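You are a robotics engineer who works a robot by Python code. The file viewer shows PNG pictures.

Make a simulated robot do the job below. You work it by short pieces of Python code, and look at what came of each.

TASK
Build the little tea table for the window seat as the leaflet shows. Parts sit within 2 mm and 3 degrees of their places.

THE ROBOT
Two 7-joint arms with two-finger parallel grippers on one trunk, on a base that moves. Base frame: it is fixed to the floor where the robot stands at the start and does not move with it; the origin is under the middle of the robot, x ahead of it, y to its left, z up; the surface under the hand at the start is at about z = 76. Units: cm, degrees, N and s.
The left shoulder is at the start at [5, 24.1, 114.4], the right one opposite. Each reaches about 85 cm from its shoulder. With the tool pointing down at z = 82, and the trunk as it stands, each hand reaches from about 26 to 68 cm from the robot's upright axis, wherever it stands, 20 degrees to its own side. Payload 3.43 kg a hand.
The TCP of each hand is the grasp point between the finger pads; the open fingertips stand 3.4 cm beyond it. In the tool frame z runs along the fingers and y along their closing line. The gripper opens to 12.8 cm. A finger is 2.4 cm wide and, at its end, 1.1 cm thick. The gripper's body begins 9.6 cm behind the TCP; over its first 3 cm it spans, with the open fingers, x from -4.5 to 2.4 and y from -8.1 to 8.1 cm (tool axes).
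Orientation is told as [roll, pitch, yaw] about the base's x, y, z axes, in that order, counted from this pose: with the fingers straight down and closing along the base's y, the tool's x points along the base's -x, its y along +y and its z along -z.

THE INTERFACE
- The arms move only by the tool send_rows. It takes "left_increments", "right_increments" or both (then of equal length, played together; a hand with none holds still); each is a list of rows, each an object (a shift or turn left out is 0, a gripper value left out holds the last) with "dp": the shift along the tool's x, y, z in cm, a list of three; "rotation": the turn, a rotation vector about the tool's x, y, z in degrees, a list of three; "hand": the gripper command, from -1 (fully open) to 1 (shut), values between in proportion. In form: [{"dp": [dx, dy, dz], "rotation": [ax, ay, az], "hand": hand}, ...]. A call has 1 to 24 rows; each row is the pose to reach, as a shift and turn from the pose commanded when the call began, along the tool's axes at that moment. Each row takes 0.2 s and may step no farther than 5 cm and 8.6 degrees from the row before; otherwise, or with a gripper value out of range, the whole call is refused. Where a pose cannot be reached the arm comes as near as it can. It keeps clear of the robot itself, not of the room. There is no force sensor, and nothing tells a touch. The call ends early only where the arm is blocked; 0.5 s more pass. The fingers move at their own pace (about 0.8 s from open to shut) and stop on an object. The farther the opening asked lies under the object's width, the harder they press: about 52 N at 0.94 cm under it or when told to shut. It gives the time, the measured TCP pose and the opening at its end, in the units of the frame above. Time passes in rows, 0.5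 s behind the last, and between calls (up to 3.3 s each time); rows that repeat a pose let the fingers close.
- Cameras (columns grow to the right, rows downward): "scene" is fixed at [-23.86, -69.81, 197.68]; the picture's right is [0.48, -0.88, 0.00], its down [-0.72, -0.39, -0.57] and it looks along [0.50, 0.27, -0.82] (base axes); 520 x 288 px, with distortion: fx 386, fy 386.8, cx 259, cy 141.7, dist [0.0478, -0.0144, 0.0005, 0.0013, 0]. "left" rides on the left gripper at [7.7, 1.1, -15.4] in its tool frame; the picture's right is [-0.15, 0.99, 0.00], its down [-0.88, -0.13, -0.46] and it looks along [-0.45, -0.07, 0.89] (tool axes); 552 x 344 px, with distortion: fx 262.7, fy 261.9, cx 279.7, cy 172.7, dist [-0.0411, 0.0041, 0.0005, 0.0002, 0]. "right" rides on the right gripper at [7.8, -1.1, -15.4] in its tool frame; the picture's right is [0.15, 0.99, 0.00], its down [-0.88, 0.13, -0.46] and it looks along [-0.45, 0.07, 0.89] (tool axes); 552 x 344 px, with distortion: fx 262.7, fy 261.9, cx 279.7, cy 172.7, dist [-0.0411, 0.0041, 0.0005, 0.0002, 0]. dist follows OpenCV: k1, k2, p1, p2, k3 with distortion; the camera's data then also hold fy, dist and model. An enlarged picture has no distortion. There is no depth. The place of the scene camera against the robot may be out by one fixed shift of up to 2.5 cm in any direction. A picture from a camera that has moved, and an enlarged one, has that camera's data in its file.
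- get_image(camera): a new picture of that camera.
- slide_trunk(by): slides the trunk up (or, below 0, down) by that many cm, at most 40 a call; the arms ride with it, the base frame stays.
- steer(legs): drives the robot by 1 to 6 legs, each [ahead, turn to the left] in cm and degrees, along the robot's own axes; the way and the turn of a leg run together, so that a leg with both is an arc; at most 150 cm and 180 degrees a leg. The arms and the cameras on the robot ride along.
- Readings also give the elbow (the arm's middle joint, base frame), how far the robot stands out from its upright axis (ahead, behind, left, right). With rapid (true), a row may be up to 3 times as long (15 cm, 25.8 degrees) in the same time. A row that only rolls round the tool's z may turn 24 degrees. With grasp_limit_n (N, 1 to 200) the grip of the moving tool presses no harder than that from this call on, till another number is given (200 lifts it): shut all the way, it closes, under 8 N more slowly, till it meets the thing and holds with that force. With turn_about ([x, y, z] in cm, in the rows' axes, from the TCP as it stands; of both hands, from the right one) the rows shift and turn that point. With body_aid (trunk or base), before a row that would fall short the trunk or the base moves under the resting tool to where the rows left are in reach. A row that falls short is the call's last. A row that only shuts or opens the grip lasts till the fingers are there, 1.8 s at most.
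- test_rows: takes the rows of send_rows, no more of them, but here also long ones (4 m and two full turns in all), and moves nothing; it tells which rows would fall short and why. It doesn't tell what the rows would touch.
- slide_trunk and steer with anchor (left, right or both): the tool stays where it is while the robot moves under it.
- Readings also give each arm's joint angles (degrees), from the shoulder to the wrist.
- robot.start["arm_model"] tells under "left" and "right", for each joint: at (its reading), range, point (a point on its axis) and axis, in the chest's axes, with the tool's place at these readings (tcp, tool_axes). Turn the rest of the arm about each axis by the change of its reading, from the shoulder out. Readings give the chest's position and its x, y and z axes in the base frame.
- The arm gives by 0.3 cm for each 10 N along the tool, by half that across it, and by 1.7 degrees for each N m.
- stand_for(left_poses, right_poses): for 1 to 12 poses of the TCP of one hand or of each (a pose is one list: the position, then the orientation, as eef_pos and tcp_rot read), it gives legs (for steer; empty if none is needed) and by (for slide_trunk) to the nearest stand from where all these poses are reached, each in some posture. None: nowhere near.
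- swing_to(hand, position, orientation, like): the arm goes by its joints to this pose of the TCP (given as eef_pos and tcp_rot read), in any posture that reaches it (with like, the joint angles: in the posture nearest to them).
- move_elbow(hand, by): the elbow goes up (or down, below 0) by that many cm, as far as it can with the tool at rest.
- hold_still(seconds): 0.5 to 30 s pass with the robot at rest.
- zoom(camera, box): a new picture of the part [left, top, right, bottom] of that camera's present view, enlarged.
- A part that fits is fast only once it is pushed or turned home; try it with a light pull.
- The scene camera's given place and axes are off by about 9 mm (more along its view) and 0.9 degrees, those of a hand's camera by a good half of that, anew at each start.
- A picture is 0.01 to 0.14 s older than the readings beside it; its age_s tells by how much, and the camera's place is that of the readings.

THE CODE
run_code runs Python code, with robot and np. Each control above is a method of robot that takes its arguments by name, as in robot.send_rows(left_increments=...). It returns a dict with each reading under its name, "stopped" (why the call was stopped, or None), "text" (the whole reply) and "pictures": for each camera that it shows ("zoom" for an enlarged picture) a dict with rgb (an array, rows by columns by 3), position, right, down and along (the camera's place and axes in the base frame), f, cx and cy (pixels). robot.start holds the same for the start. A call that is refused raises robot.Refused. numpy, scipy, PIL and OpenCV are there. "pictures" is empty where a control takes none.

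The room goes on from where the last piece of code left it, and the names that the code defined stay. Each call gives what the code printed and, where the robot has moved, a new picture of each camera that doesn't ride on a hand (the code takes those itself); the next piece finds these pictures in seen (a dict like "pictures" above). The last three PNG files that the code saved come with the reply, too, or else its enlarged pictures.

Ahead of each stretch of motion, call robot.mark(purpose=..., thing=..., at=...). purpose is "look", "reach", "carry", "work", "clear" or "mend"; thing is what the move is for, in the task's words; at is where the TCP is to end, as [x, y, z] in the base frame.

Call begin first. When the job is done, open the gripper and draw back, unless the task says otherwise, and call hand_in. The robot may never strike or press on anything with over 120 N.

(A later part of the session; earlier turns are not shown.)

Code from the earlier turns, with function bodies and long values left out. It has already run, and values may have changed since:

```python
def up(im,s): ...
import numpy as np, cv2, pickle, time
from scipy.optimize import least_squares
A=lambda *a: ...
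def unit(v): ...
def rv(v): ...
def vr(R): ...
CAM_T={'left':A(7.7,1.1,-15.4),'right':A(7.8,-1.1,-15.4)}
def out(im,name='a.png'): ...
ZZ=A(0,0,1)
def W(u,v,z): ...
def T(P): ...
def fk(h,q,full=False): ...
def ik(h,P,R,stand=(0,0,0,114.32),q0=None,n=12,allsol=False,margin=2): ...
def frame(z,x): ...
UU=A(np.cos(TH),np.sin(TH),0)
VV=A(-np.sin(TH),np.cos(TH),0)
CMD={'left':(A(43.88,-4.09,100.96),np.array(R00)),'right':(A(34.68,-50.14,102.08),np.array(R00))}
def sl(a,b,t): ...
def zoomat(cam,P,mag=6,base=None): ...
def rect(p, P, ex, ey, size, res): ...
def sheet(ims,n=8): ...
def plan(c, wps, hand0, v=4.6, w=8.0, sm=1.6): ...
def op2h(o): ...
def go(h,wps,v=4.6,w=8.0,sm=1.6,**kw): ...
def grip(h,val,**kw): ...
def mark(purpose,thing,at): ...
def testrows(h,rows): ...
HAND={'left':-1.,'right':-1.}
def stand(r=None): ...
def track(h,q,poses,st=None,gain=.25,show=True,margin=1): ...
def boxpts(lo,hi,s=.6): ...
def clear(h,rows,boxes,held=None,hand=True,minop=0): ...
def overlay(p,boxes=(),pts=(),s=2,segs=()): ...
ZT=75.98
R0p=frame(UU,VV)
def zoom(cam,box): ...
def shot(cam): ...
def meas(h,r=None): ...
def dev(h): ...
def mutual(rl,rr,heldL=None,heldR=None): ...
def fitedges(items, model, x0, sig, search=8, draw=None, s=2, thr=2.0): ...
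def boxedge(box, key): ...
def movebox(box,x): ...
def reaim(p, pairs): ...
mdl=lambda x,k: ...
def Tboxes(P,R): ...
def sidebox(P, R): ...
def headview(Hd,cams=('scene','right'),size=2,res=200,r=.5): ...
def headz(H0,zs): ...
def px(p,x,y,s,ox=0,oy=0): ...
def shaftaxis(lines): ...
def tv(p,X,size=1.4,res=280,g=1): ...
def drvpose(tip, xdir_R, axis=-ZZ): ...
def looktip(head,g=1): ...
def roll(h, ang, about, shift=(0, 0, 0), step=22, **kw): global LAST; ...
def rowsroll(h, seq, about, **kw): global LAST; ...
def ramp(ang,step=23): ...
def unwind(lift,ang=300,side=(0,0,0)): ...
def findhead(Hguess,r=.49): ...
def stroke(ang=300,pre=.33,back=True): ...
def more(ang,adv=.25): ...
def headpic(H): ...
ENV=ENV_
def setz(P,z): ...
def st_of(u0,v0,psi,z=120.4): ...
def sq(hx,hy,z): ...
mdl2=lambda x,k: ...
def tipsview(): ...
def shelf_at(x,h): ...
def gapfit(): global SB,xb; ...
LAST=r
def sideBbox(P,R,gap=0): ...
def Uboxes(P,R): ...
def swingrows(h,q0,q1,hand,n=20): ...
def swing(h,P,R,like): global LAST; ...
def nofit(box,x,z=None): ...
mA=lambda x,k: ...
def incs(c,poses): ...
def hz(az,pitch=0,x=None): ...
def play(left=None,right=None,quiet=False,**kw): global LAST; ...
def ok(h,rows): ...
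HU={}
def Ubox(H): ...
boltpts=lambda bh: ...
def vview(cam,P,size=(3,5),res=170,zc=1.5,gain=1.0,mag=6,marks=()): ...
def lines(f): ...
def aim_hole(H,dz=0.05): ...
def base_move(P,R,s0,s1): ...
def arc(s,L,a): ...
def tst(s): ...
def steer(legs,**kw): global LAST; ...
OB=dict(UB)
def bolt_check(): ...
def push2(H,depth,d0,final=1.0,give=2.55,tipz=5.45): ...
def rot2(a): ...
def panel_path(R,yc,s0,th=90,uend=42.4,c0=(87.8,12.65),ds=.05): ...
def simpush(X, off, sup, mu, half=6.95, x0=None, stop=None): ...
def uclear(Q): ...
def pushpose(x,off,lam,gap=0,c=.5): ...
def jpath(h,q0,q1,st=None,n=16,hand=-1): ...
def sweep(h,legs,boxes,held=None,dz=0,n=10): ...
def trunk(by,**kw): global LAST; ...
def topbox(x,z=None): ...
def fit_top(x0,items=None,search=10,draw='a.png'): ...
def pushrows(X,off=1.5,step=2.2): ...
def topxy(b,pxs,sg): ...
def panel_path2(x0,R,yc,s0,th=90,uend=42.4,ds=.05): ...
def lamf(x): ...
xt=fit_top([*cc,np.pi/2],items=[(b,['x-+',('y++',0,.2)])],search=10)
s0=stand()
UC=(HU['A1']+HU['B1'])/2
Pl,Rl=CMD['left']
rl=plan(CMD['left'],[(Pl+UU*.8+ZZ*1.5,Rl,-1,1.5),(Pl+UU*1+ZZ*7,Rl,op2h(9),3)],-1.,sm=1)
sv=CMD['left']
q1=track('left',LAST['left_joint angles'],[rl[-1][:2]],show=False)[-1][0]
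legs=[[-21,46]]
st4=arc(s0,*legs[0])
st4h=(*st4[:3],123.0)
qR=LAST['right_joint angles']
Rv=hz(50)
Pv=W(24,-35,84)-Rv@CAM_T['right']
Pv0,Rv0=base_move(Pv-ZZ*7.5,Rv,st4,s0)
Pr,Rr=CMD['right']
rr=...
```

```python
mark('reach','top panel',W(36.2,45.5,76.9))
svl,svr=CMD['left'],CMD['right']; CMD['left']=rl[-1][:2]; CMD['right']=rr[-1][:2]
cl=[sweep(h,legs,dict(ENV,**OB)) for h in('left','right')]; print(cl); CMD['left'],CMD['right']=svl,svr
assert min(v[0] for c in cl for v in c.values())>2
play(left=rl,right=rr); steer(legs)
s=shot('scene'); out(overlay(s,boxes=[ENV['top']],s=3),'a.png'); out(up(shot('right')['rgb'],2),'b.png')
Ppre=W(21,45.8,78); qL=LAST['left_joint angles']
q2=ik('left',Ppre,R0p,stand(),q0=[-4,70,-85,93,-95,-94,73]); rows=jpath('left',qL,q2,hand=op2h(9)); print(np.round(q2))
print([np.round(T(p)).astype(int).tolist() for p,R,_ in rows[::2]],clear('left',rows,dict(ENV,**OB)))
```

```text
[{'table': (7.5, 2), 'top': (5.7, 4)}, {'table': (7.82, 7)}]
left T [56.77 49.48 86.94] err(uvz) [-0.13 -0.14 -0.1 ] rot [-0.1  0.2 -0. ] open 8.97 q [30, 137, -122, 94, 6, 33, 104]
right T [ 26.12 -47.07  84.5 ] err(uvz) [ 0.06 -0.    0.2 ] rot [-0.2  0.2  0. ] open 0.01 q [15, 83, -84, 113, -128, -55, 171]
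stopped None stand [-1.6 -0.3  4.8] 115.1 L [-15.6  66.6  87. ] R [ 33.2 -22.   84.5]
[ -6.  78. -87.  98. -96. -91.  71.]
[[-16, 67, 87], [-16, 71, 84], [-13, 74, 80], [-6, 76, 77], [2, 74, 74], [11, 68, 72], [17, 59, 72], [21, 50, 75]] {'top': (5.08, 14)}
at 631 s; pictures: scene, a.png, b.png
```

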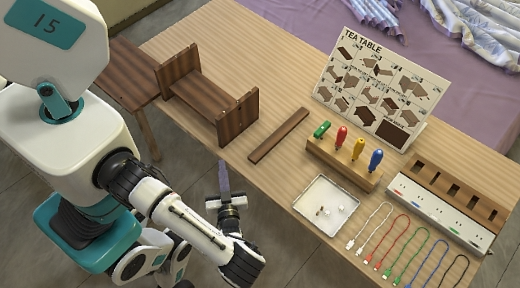

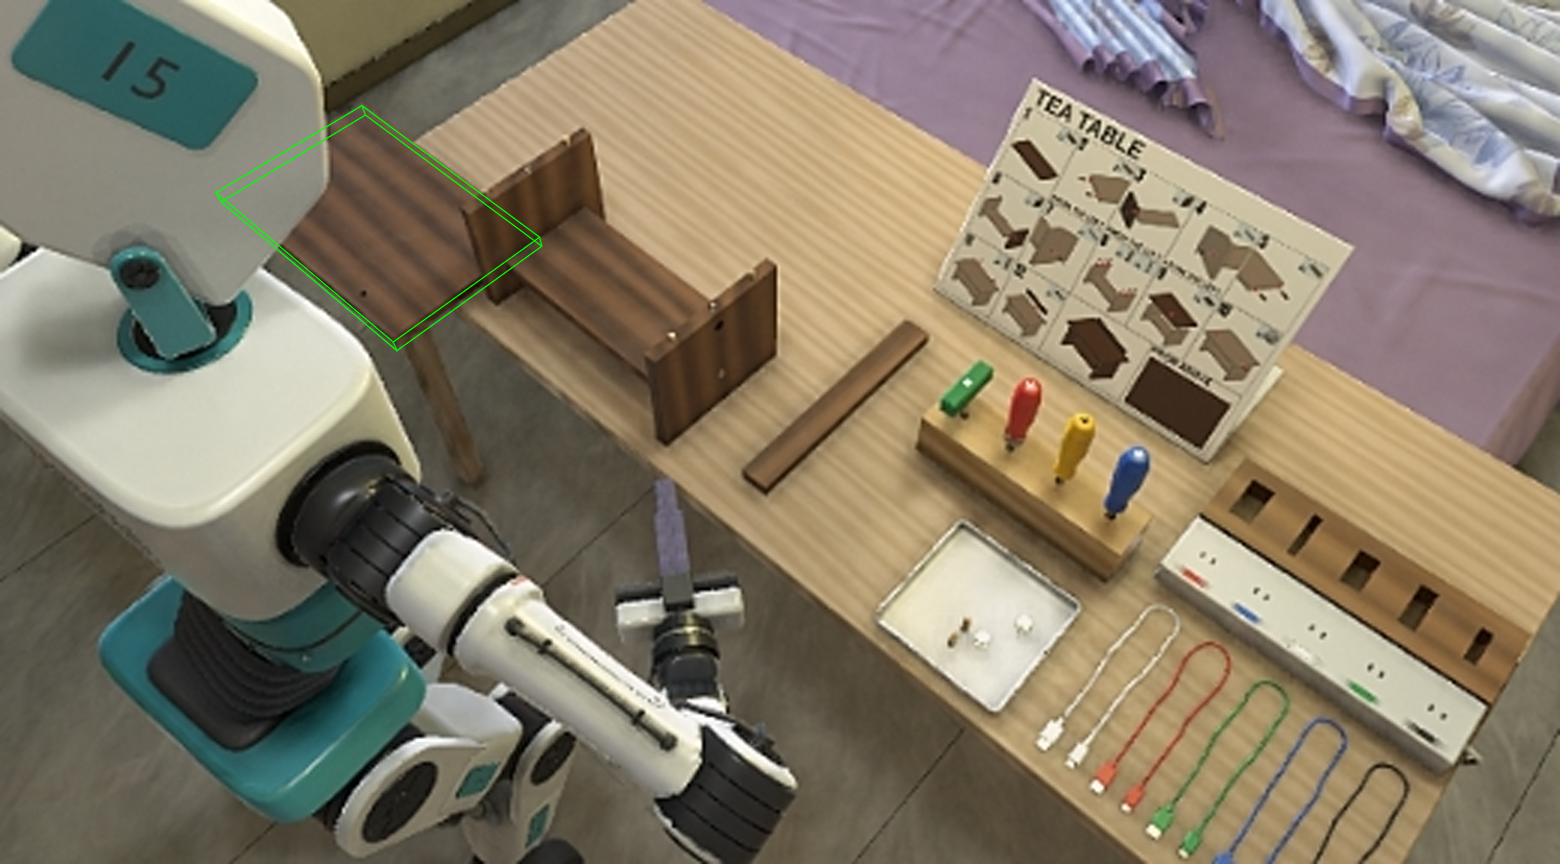

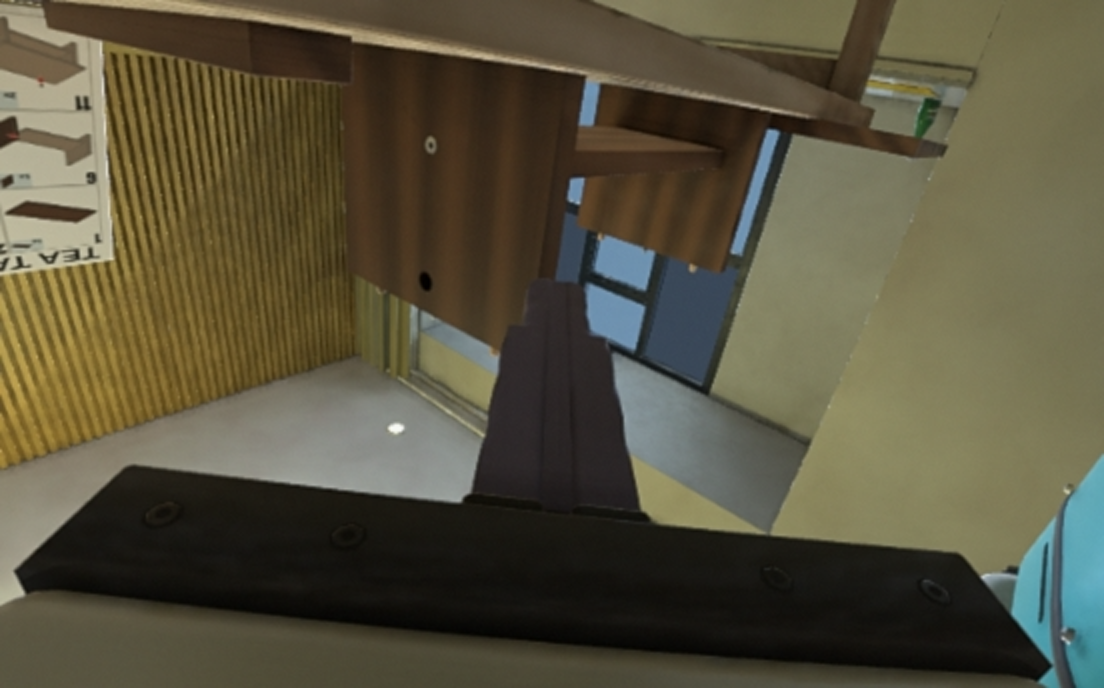

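```python
z=zoom('scene',[80,30,190,125])
xt=fit_top(xt,items=[(z,[('x++',0,.55),('y-+',.45,1),('x-+',.45,1),('y++',0,.2)])],search=10); ENV['top']=topbox(xt)
Ppre=W(21,xt[1],78)
r=swing('left',Ppre,R0p,list(map(float,q2)))
b=shot('left'); out(overlay(b,boxes=[ENV['top']],segs=[(W(39.9,0,ZT),W(39.9,55,ZT))],s=2),'b.png')
out(overlay(zoomat('right',W(33,45,77),4),boxes=[ENV['top']],segs=[(W(39.9,0,ZT),W(39.9,55,ZT))],s=2),'c.png')
```

```text
fit [42.408 45.824 89.167] +- [0.034 0.033 0.119] med 0.24 n []
left T [21.   45.88 78.03] err(uvz) [-0.    0.06  0.03] rot [-0.2  0.1 -0.3] open 8.97 q [-6, 78, -86, 97, -96, -91, 71]
at 635 s; pictures: scene, a.png, b.png, c.png
```

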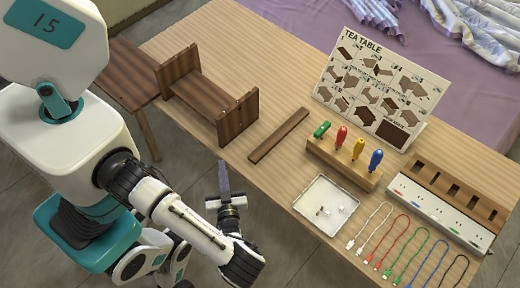

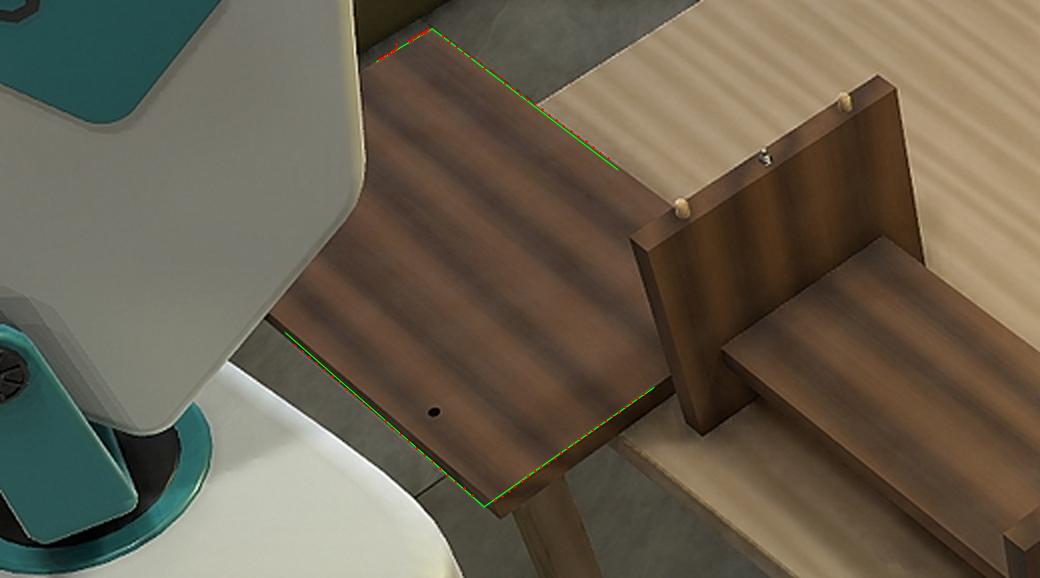

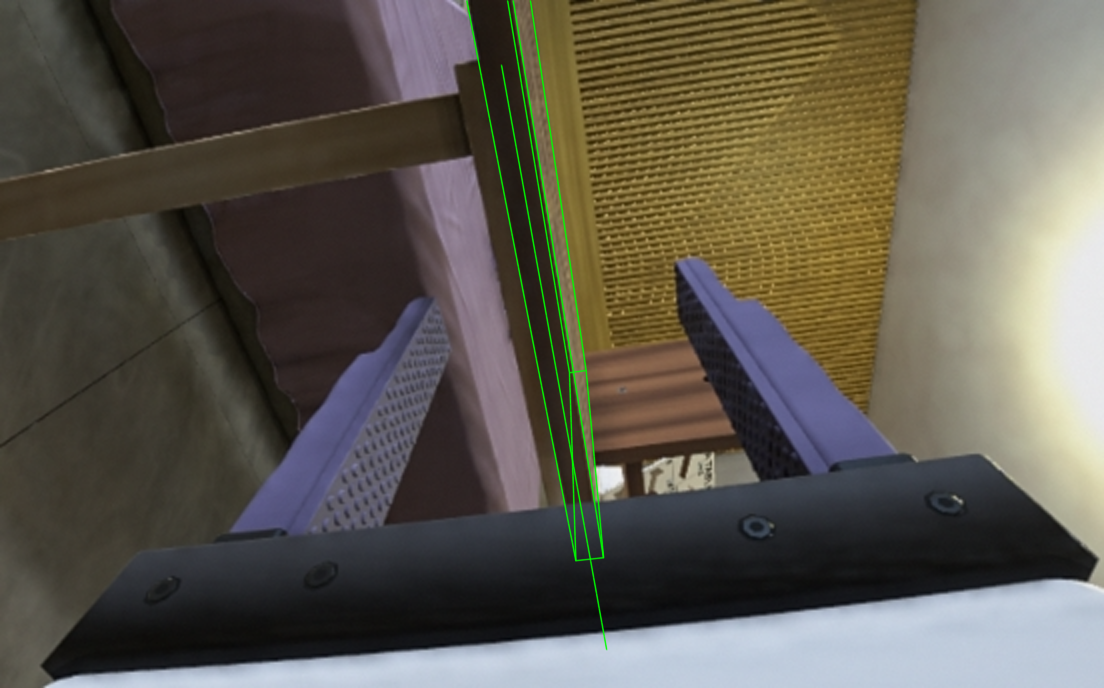

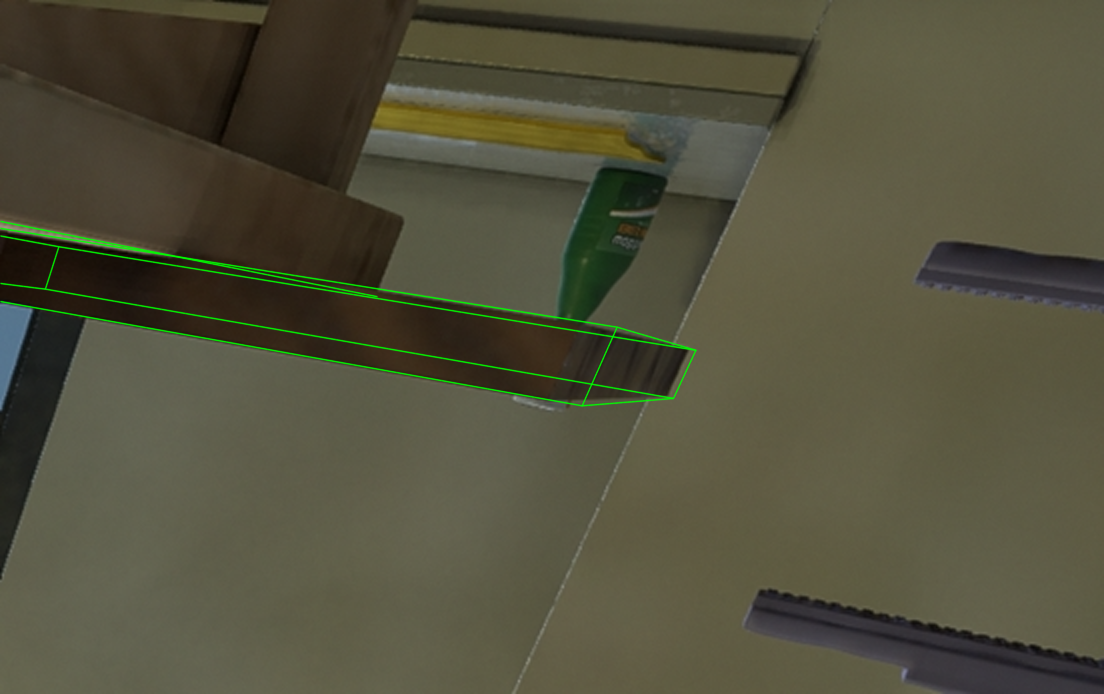

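```python
Pg=W(36.1,45.7,76.9)
rl=plan(CMD['left'],[(W(27,45.7,76.9),R0p,op2h(5),3),(Pg-UU*1.5,R0p,op2h(3.6),3),(Pg,R0p,op2h(3.3),.8)],HAND['left'],sm=1.2)
print(clear('left',rl,dict(ENV,**OB)))
if ok('left',rl):
    play(left=rl); d=dev('left')
    out(overlay(zoomat('right',W(35,45,77),6),segs=[(W(39.9,0,ZT),W(39.9,55,ZT))],s=2),'a.png')
    out(up(zoomat('left',W(33,45.7,76.9),3)['rgb'],2),'b.png')
```

```text
{'table': (0.35, 7), 'top': (0.73, 6)}
left T [36.21 45.74 76.83] err(uvz) [ 0.11  0.04 -0.07] rot [-0.2  0.1  0.1] open 3.31 q [8, 71, -77, 91, -92, -68, 71]
left dev [ 0.07  0.07 -0.07] [-0.16  0.04  0.15]
at 637 s; pictures: scene, a.png, b.png
```

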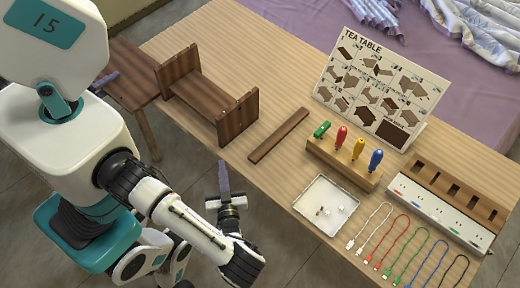

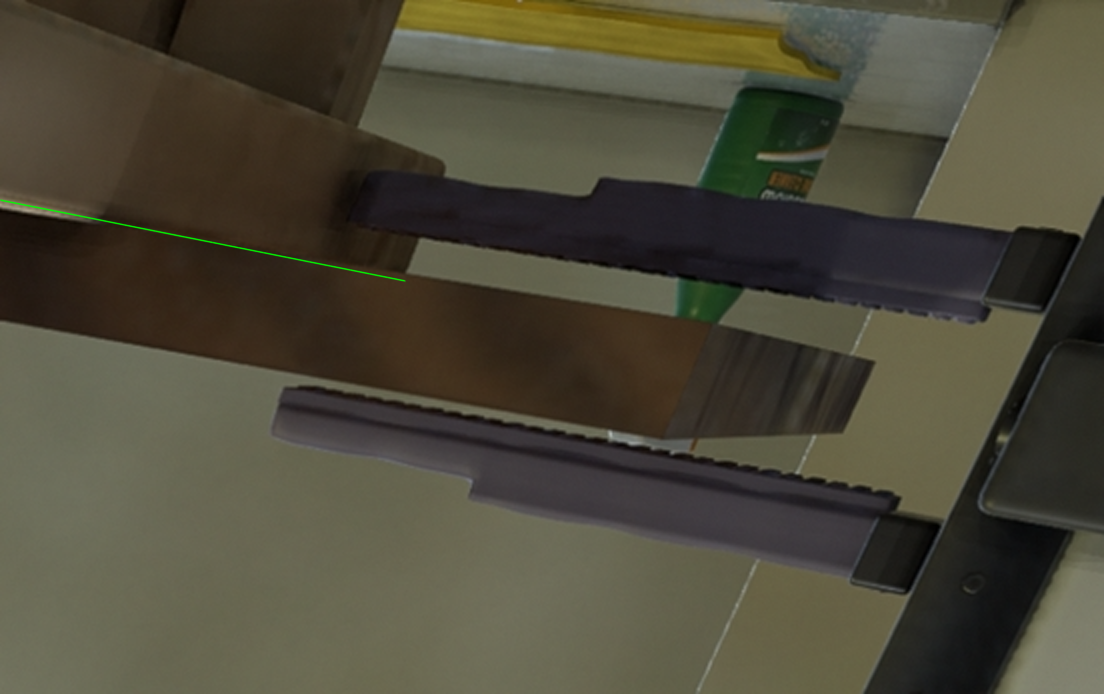

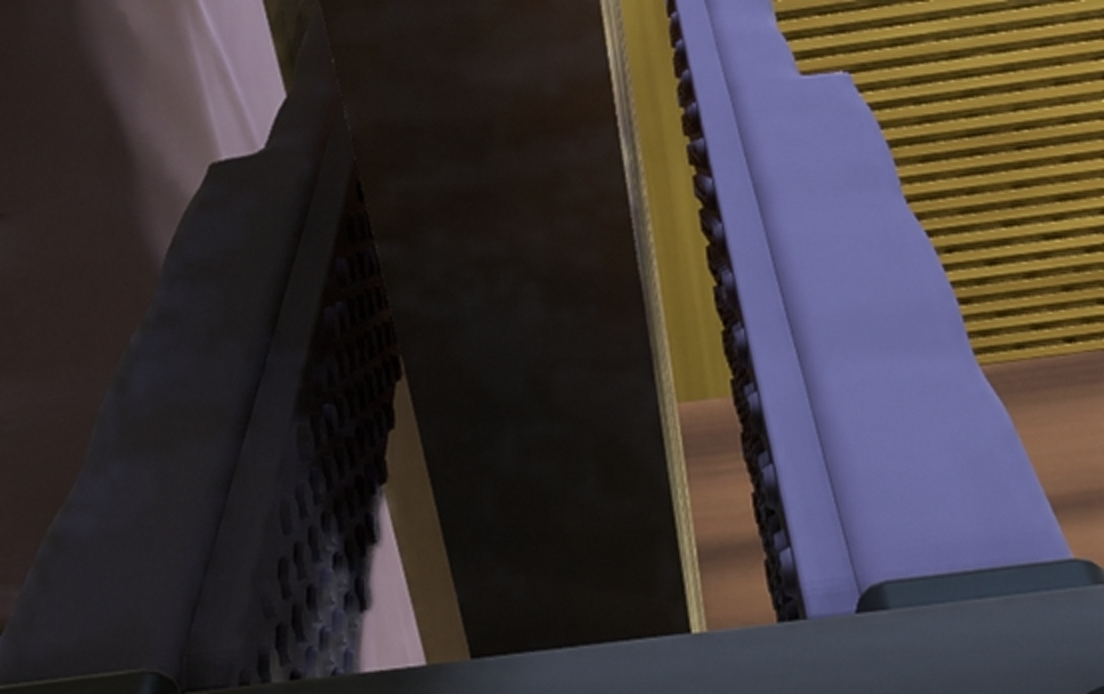

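```python
grip('left',1)
mark('carry','top panel',W(46.7,5.8,96))
go('left',[(Pg+ZZ*2-UU*.2,R0p,1,.8)],sm=1); d=dev('left')
def ptop(P,R,g=A(0,0,6.6)): return (P+R@g,R@np.array([[1,0,0],[0,0,1],[0,-1,0.]]),A(20,12.52,.9))
bx=ptop(*CMD['left'])
out(overlay(zoomat('right',W(40,40,79),4),boxes=[bx],s=2),'a.png'); out(overlay(zoom('scene',[80,30,190,125]),boxes=[bx],s=2),'b.png')
```

```text
left T [36.15 45.65 76.97] err(uvz) [ 0.05 -0.05  0.07] rot [-0.1 -0.   0.1] open 1.79 q [8, 71, -77, 91, -91, -68, 71]
left T [35.82 45.66 78.71] err(uvz) [-0.08 -0.04 -0.19] rot [ 0.1  1.1 -0. ] open 1.79 q [8, 75, -76, 97, -90, -67, 69]
left dev [-0.1   0.04 -0.22] [ 0.12  1.06 -0.08]
at 639 s; pictures: scene, a.png, b.png
```

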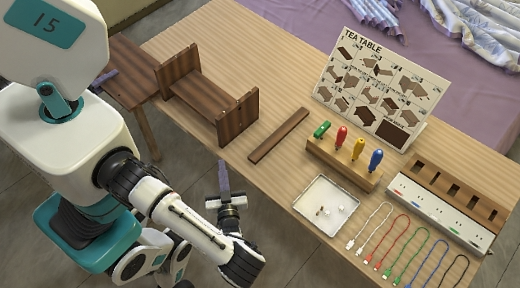

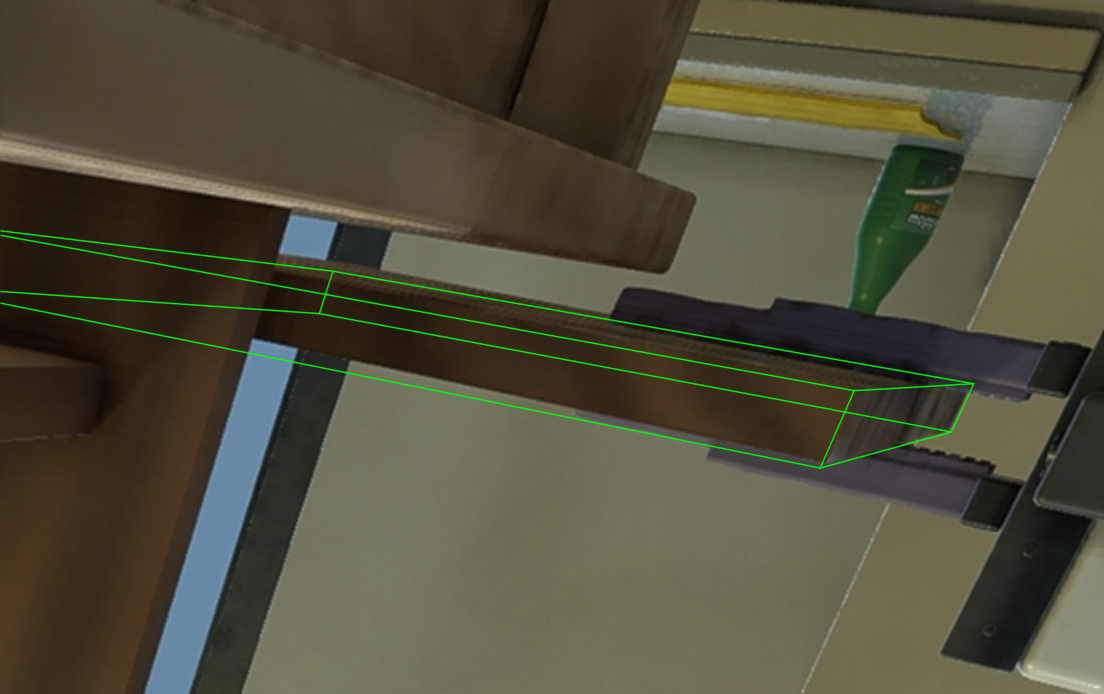

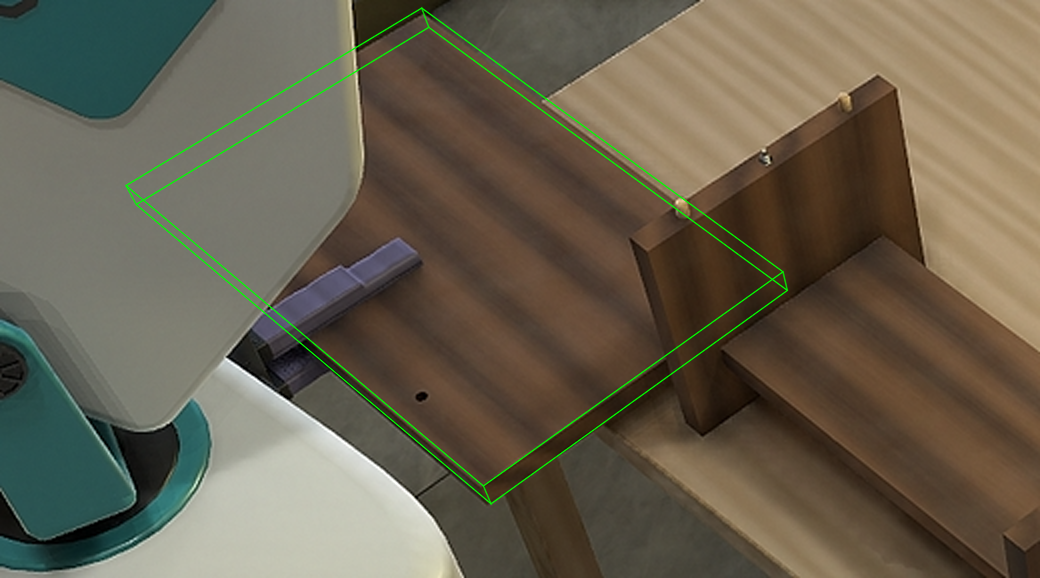

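```python
lm=CMD['left']; z0=stand()[3]
trunk(7.8); dz=stand()[3]-z0
# the left is loaded: its command is the earlier one raised with the trunk
print('sync vs command',T(CMD['left'][0]-(lm[0]+ZZ*dz)),T(vr(CMD['left'][1]@lm[1].T)))
Pl,Rl=CMD['left']; Rt=rv(ZZ*-1.1)@rv(VV*-1.1)@R0p; Pt=setz(UC,97.4)-Rt[:,2]*6.6
toppts=boxpts([-20,-.9,6.6-12.52],[20,.9,6.6+12.52],.8)
rl=plan((lm[0]+ZZ*dz,lm[1]),[(W(37.5,46.5,98),R0p,1,3),(W(44.5,33,100),Rt,1,3.5),(W(46.6,12,99.7),Rt,1,3.5),(Pt,Rt,1,2)],1.)
E2={k:v for k,v in dict(ENV,**OB).items() if k!='top'}
print(len(rl),clear('left',rl,E2,toppts,minop=1.8),mutual(rl,[(*CMD['right'],1)]*len(rl),toppts)); print(testrows('left',rl))
print(LAST['text'][:200])
```

```text
stopped None stand [-1.5 -0.3  4.8] 123.0 L [35.9 45.8 86.3] R [ 33.4 -21.9  92. ]
sync vs command [ 0.048  0.142 -0.331] [-0.035  0.346 -0.078]
19 {'A': (3.16, 18), 'B': (2.29, 0), 'sh': (6.09, 0), 'pinsA': (2.17, 18), 'pinsB': (2.17, 18)} (np.float64(7.7), 18)
every row is in reach
time_s: 640.4
left_eef_pos: [45.82, 35.84, 86.26]
left_tcp_rot: [89.6, -0.1, -104.0]
left_opening: 1.79
left_joint angles: [8.7, 74.6, -77.5, 95.8, -90.1, -67.5, 69.5]
left_elbow: [13.68, 51.52, 113.2
at 640 s; pictures: scene
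```

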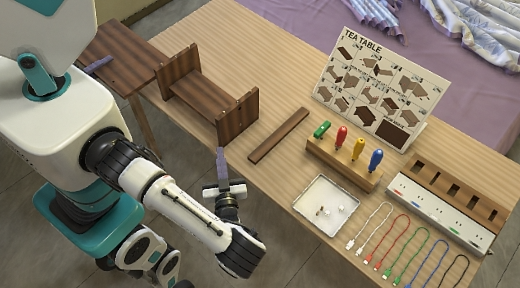

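```python
CMD['left']=(lm[0]+ZZ*dz,lm[1])
Rt=rv(ZZ*-1.1)@rv(VV*-.7)@R0p; Pt=setz(UC,97.3)-Rt[:,2]*6.6
rl=plan(CMD['left'],[(W(37.5,46.5,98),R0p,1,3),(W(44.5,33,100),Rt,1,3.5),(W(46.6,12,99.7),Rt,1,3.5),(Pt,Rt,1,2)],1.)
play(left=rl); dev('left')
b=shot('right'); out(up(np.clip(b['rgb']*1.5,0,255).astype(np.uint8)[::-1,::-1],3),'a.png')
out(overlay(zoomat('scene',UC,2.5),boxes=[ptop(*meas('left'))],s=3),'b.png')
```

```text
left T [46.52  6.05 97.14] err(uvz) [-0.02  0.12 -0.08] rot [ 0.1 -0.  -0. ] open 1.79 q [25, 22, -76, 110, -60, -72, -4]
left dev [ 0.1   0.17 -0.  ] [ 0.1  -0.1  -0.03]
at 645 s; pictures: scene, a.png, b.png
```

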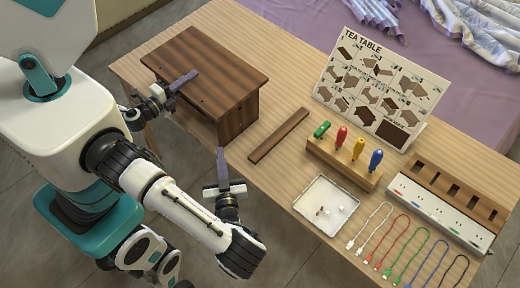

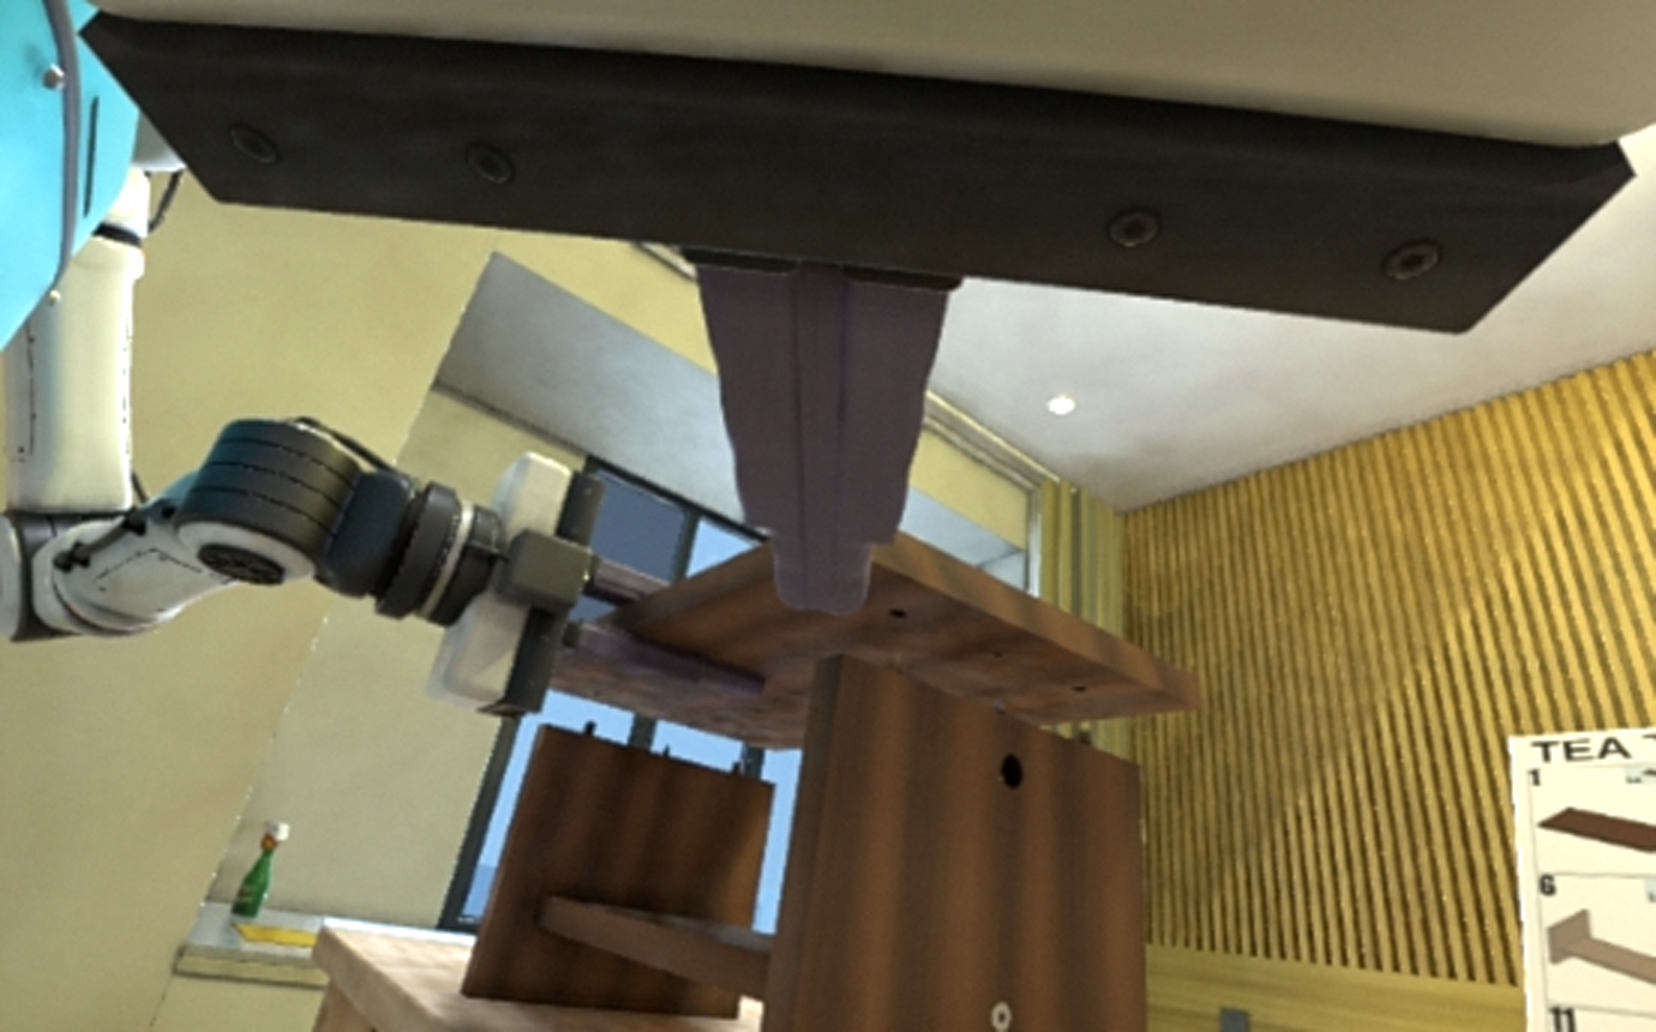

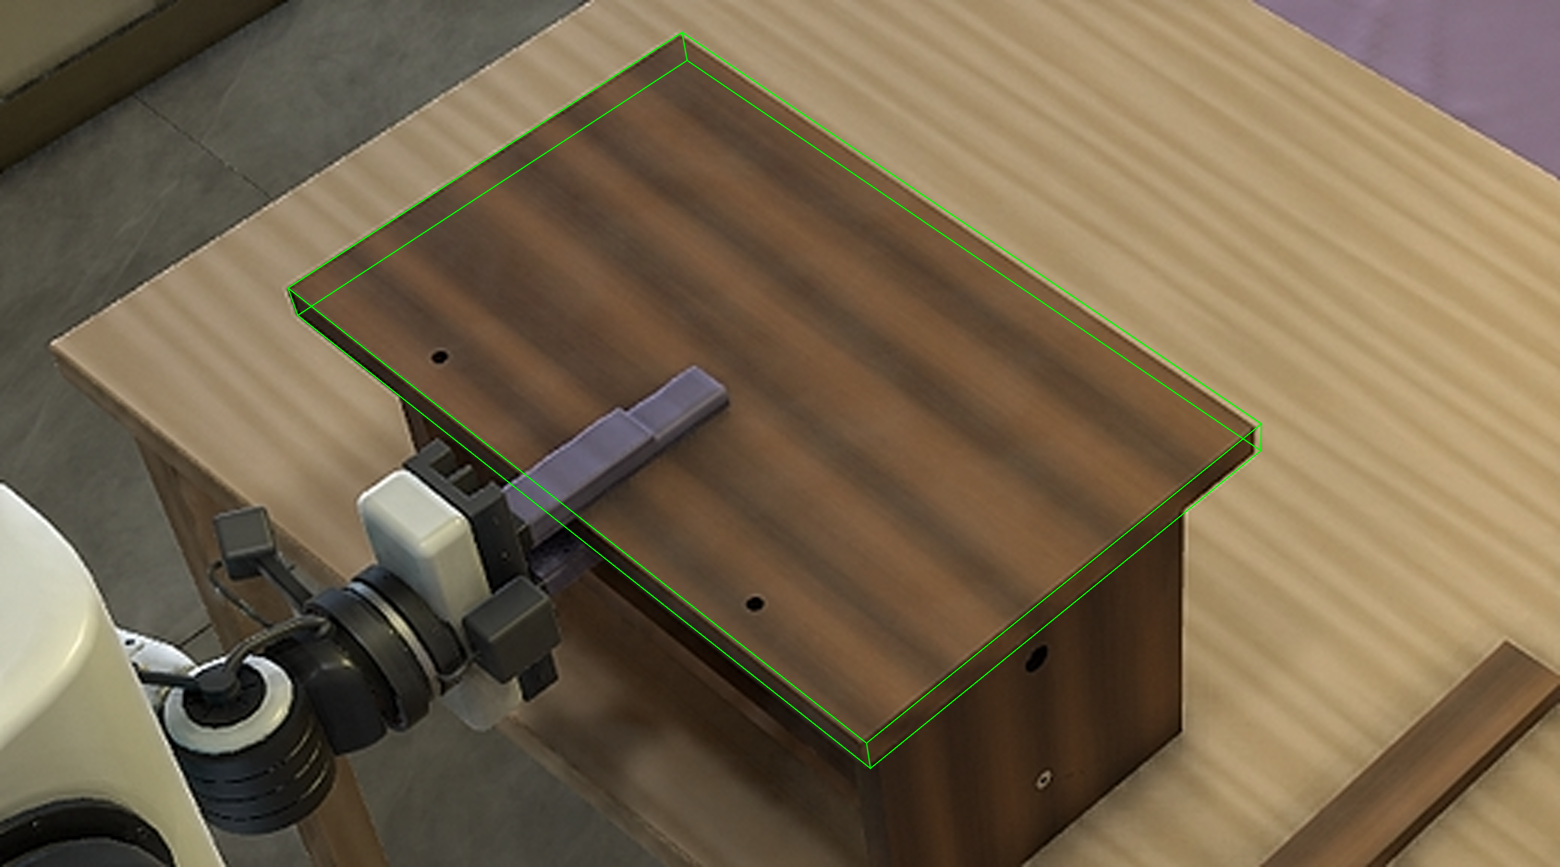

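```python
def vview(cam,P,size=(3,5),res=170,zc=1.5,gain=1.0,mag=6,b=None,quiet=False):
    b=b or shot(cam); p=zoomat(cam,P+ZZ*zc,mag,b); d=unit(setz(P-p['position'],0)); ex=np.cross(d,ZZ)
    im,f=rect(p,P+ZZ*zc,ex,-ZZ,size,res); im=np.clip(im*float(gain),0,255).astype(np.uint8); h,w=im.shape[:2]
    for t in np.arange(-1,1.01,.2):
        c=int(round(w/2+t*res)); cv2.line(im,(c,0),(c,14 if abs(t)>.01 else 30),(0,255,0),1); cv2.line(im,(c,h-14),(c,h),(0,255,0),1)
    for y in range(0,h,12): cv2.line(im,(w//2,y),(w//2,y+2),(0,255,0),1)
    for t in np.arange(np.ceil((zc-size[1]/2)*2)/2,zc+size[1]/2,.5):
        r_=int(round(h/2-(t-zc)*res)); cv2.line(im,(0,r_),(14,r_),(0,255,0),1); cv2.putText(im,f'{t:g}',(16,r_+4),0,.4,(0,255,0),1)
    if not quiet: print(cam,'right of picture =',np.round(T(ex),2),'elev',np.degrees(np.arcsin(unit(p['position']-P)[2])).round(1))
    VF[(cam,tuple(np.round(P,1)))]=(f,A(p['position'])); vview.last=(f,A(p['position']))
    return im,ex
VF={}
KS=['A0','A1','A2','B0','B1','B2']
def six(zc=2,size=(2,4.6),res=160):
    b=shot('right'); ims=[]; F={}
    for k in KS:
        im,ex=vview('right',HU[k],size=size,res=res,zc=zc,gain=2.6,b=b); ims.append(im); F[k]=(*vview.last,ex)
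    out(sheet(ims,6),'a.png'); return F
F6=six()
```

```text
right right of picture = [ 0.74 -0.68  0.  ] elev -15.6
right right of picture = [ 0.64 -0.77  0.  ] elev -13.7
right right of picture = [ 0.56 -0.83  0.  ] elev -12.1
right right of picture = [ 0.93 -0.37  0.  ] elev -8.4
right right of picture = [ 0.89 -0.46  0.  ] elev -8.1
right right of picture = [ 0.85 -0.53  0.  ] elev -7.7
at 645 s; pictures: a.png
```

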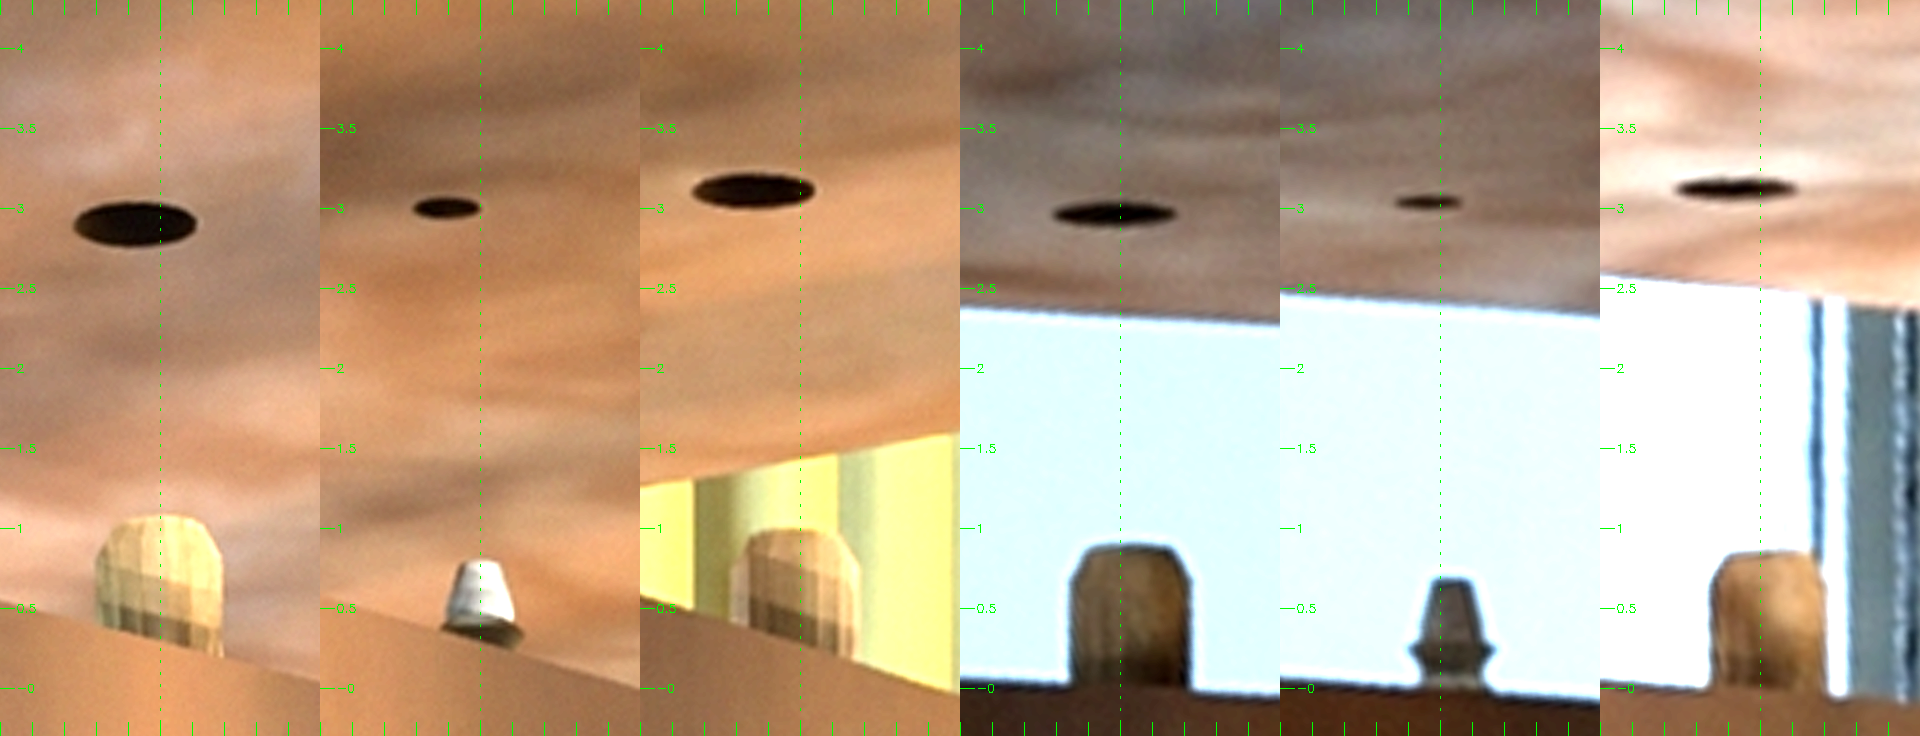

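```python
EV=unit(setz(HU['B1']-HU['A1'],0)); EU=np.cross(EV,ZZ); RU=np.array([EU,EV,ZZ]).T; UC=np.mean([HU[k] for k in KS],0)
NOM={k:UC+EU*6.48*(int(k[1])-1)+EV*16.535*(1 if k[0]=='B' else -1) for k in KS}
print({k:np.round(T(HU[k]-NOM[k]),2).tolist() for k in KS})
def solve_top(F,M,scene=True,x0=(0,0,3,0,0,0)):
    # M: key -> (hole x, hole y, pin x, pin-top y) in px of its own tile
    obs=[]
    for k,(hx,hy,pxx,py) in M.items():
        f,o,ex=F[k]; d=f(hx,hy)-f(pxx,py); h=.8 if k[1]=='1' else 1.0; obs.append((k,o,ex,d@ex,d[2]+h))
    def pose(x): return UC+W(*x[:3]),rv(W(*x[3:6]))
    def res(x):
        c,R=pose(x); r=[]
        for k,o,ex,dl,dzz in obs:
            X=c+R@(NOM[k]-UC); dr=np.cross(ZZ,ex); t=((NOM[k]-o)@dr)/((X-o)@dr); Y=o+(X-o)*t-NOM[k]; r+=[(Y@ex-dl)/.015,(Y[2]-dzz)/.025]
        return np.array(r)
    s=least_squares(res,x0); sd=np.sqrt(np.diag(np.linalg.pinv(s.jac.T@s.jac))); print('right cam',np.round(s.x,2),'+-',np.round(sd,2),'res',np.round(s.fun,1)); x=s.x
    if scene:
        def box(x,w=(0,0)):
            c,R=pose(x); return (c+R@ZZ*.9,R@RU,A(12.5+w[0],20+w[1],.9))
        sb=shot('scene'); c0,R0_,hf=box(x); items=[]
        for a,b_ in((1,1),(1,-1),(-1,1),(-1,-1)):
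            sg=lambda t:'+' if t>0 else '-'; rg=lambda t:(.72,1) if t>0 else (0,.28)
            items.append((zoomat('scene',c0+R0_@(hf*A(a*.8,b_*.85,1)),6,sb),[('x'+sg(b_)+'+',*rg(a)),('y'+sg(a)+'+',*rg(b_))]))
        y=fitedges(items,lambda y,k:boxedge(box([y[0],y[1],x[2],x[3],x[4],y[2]],y[3:]),k),[x[0],x[1],x[5],0,0],[2,2,3,.5,.5],search=5,draw='b.png',s=1)
        return x,y
    return x
x,y=solve_top(F6,{'A0':(136,224,160,522),'A1':(127,208,161,565),'A2':(114,190,155,535),'B0':(155,214,171,548),'B1':(149,202,172,580),'B2':(136,188,168.5,556)})
```

```text
{'A0': [0.01, 0.01, 0.0], 'A1': [-0.01, 0.01, 0.0], 'A2': [0.02, 0.01, 0.0], 'B0': [0.0, -0.01, 0.0], 'B1': [-0.01, -0.0, 0.0], 'B2': [-0.0, -0.02, 0.0]}
right cam [ 0.09  0.4   3.2   0.18 -1.04  0.18] +- [0.03 0.04 0.02 0.04 0.11 0.04] res [ 0.2  0.8  0.1 -0.6 -0.5 -0.2 -0.3 -0.9 -0.3  0.8  0.7  0.1]
fit [-0.037  0.238  0.05  -0.073 -0.094] +- [0.007 0.012 0.025 0.007 0.011] med 0.15 n []
at 645 s; pictures: b.png
```

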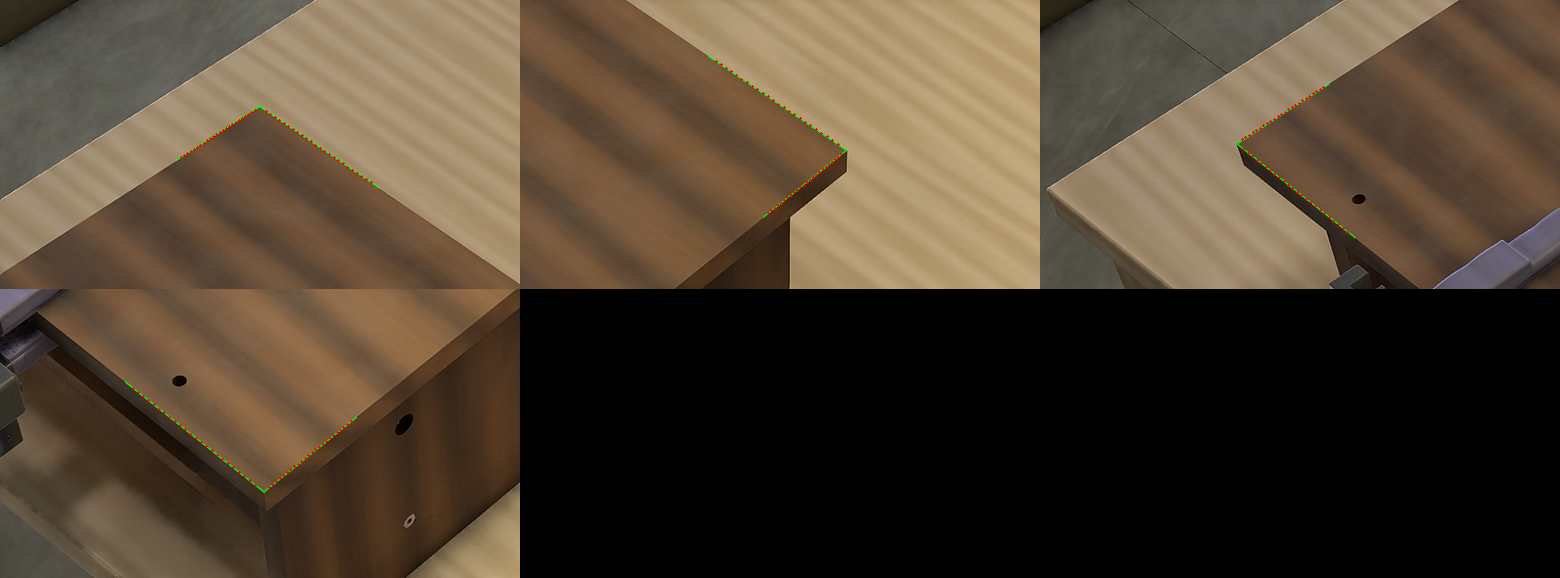

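```python
def fix_top(x,zt,v=.8):
    Pl,Rl=CMD['left']; c=UC+W(*x[:3]); Q=rv(W(*x[3:6])).T; P=UC+ZZ*zt+Q@(Pl-c); return P,Q@Rl
Pn,Rn=fix_top([.02,.31,3.18,.18,-1.0,.11],1.35)
mark('work','top panel onto its dowels',Pn-ZZ*1.35)
go('left',[(Pn+ZZ*.7,Rn,1,.8),(Pn,Rn,1,.5)],sm=.8); dev('left')
F6=six(zc=.9,size=(2,2.4))
```

```text
left T [46.69  5.64 95.48] err(uvz) [ 0.15  0.   -0.03] rot [0.  0.5 0.1] open 1.79 q [24, 21, -77, 108, -60, -72, -3]
left dev [0.07 0.04 0.  ] [0.03 0.43 0.02]
right right of picture = [ 0.74 -0.68  0.  ] elev -15.6
right right of picture = [ 0.64 -0.77  0.  ] elev -13.7
right right of picture = [ 0.56 -0.83  0.  ] elev -12.1
right right of picture = [ 0.93 -0.37  0.  ] elev -8.4
right right of picture = [ 0.89 -0.46  0.  ] elev -8.1
right right of picture = [ 0.85 -0.53  0.  ] elev -7.7
at 647 s; pictures: scene, a.png
```

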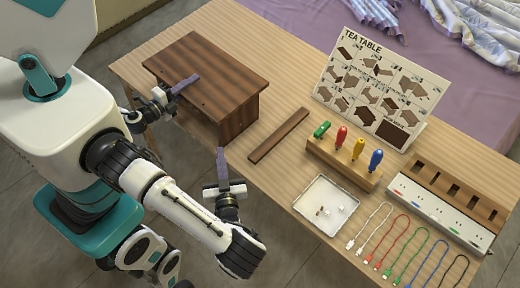

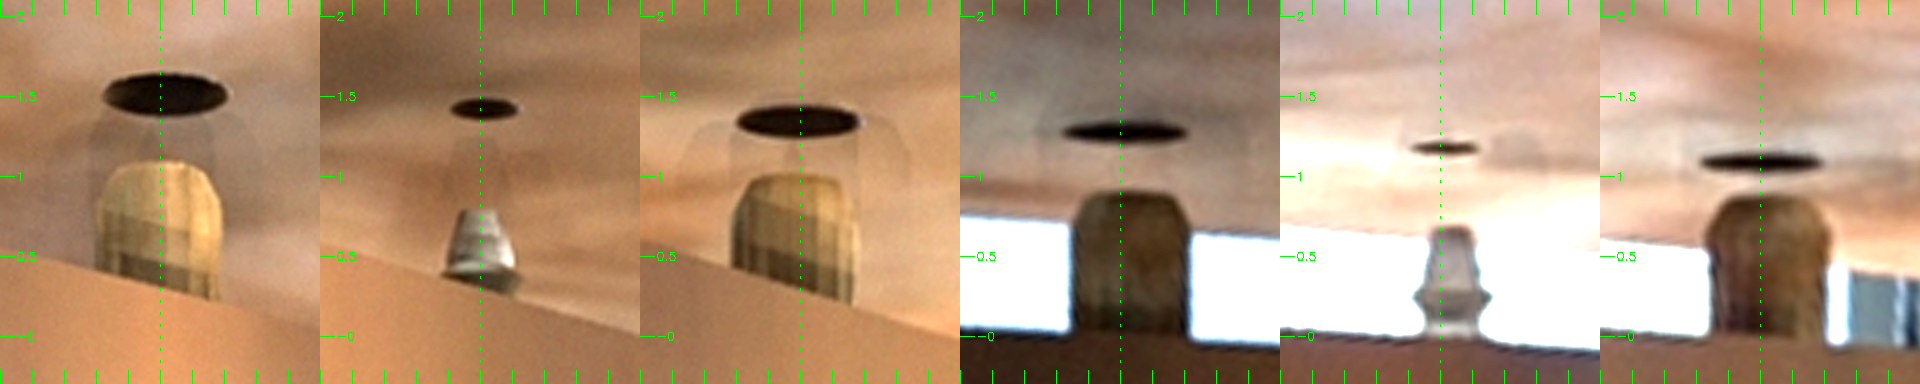

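```python
x,y=solve_top(F6,{'A0':(166,94,160,170),'A1':(165,109,159,213),'A2':(159,121,155,180),'B0':(165,132,171,196),'B1':(165,148,171.5,229),'B2':(162,162,169,199)},x0=(0,0,1.3,0,0,0))
```

```text
right cam [-0.03 -0.04  1.36 -0.2   0.59  0.12] +- [0.03 0.04 0.01 0.04 0.11 0.04] res [ 0.2  1.1 -0.2 -0.8 -0.1 -0.3 -0.2 -0.8  0.1  0.2  0.1  0.6]
fit [-0.05  -0.053  0.    -0.045 -0.06 ] +- [0.007 0.008 0.023 0.007 0.008] med 0.13 n []
at 647 s; pictures: b.png
```

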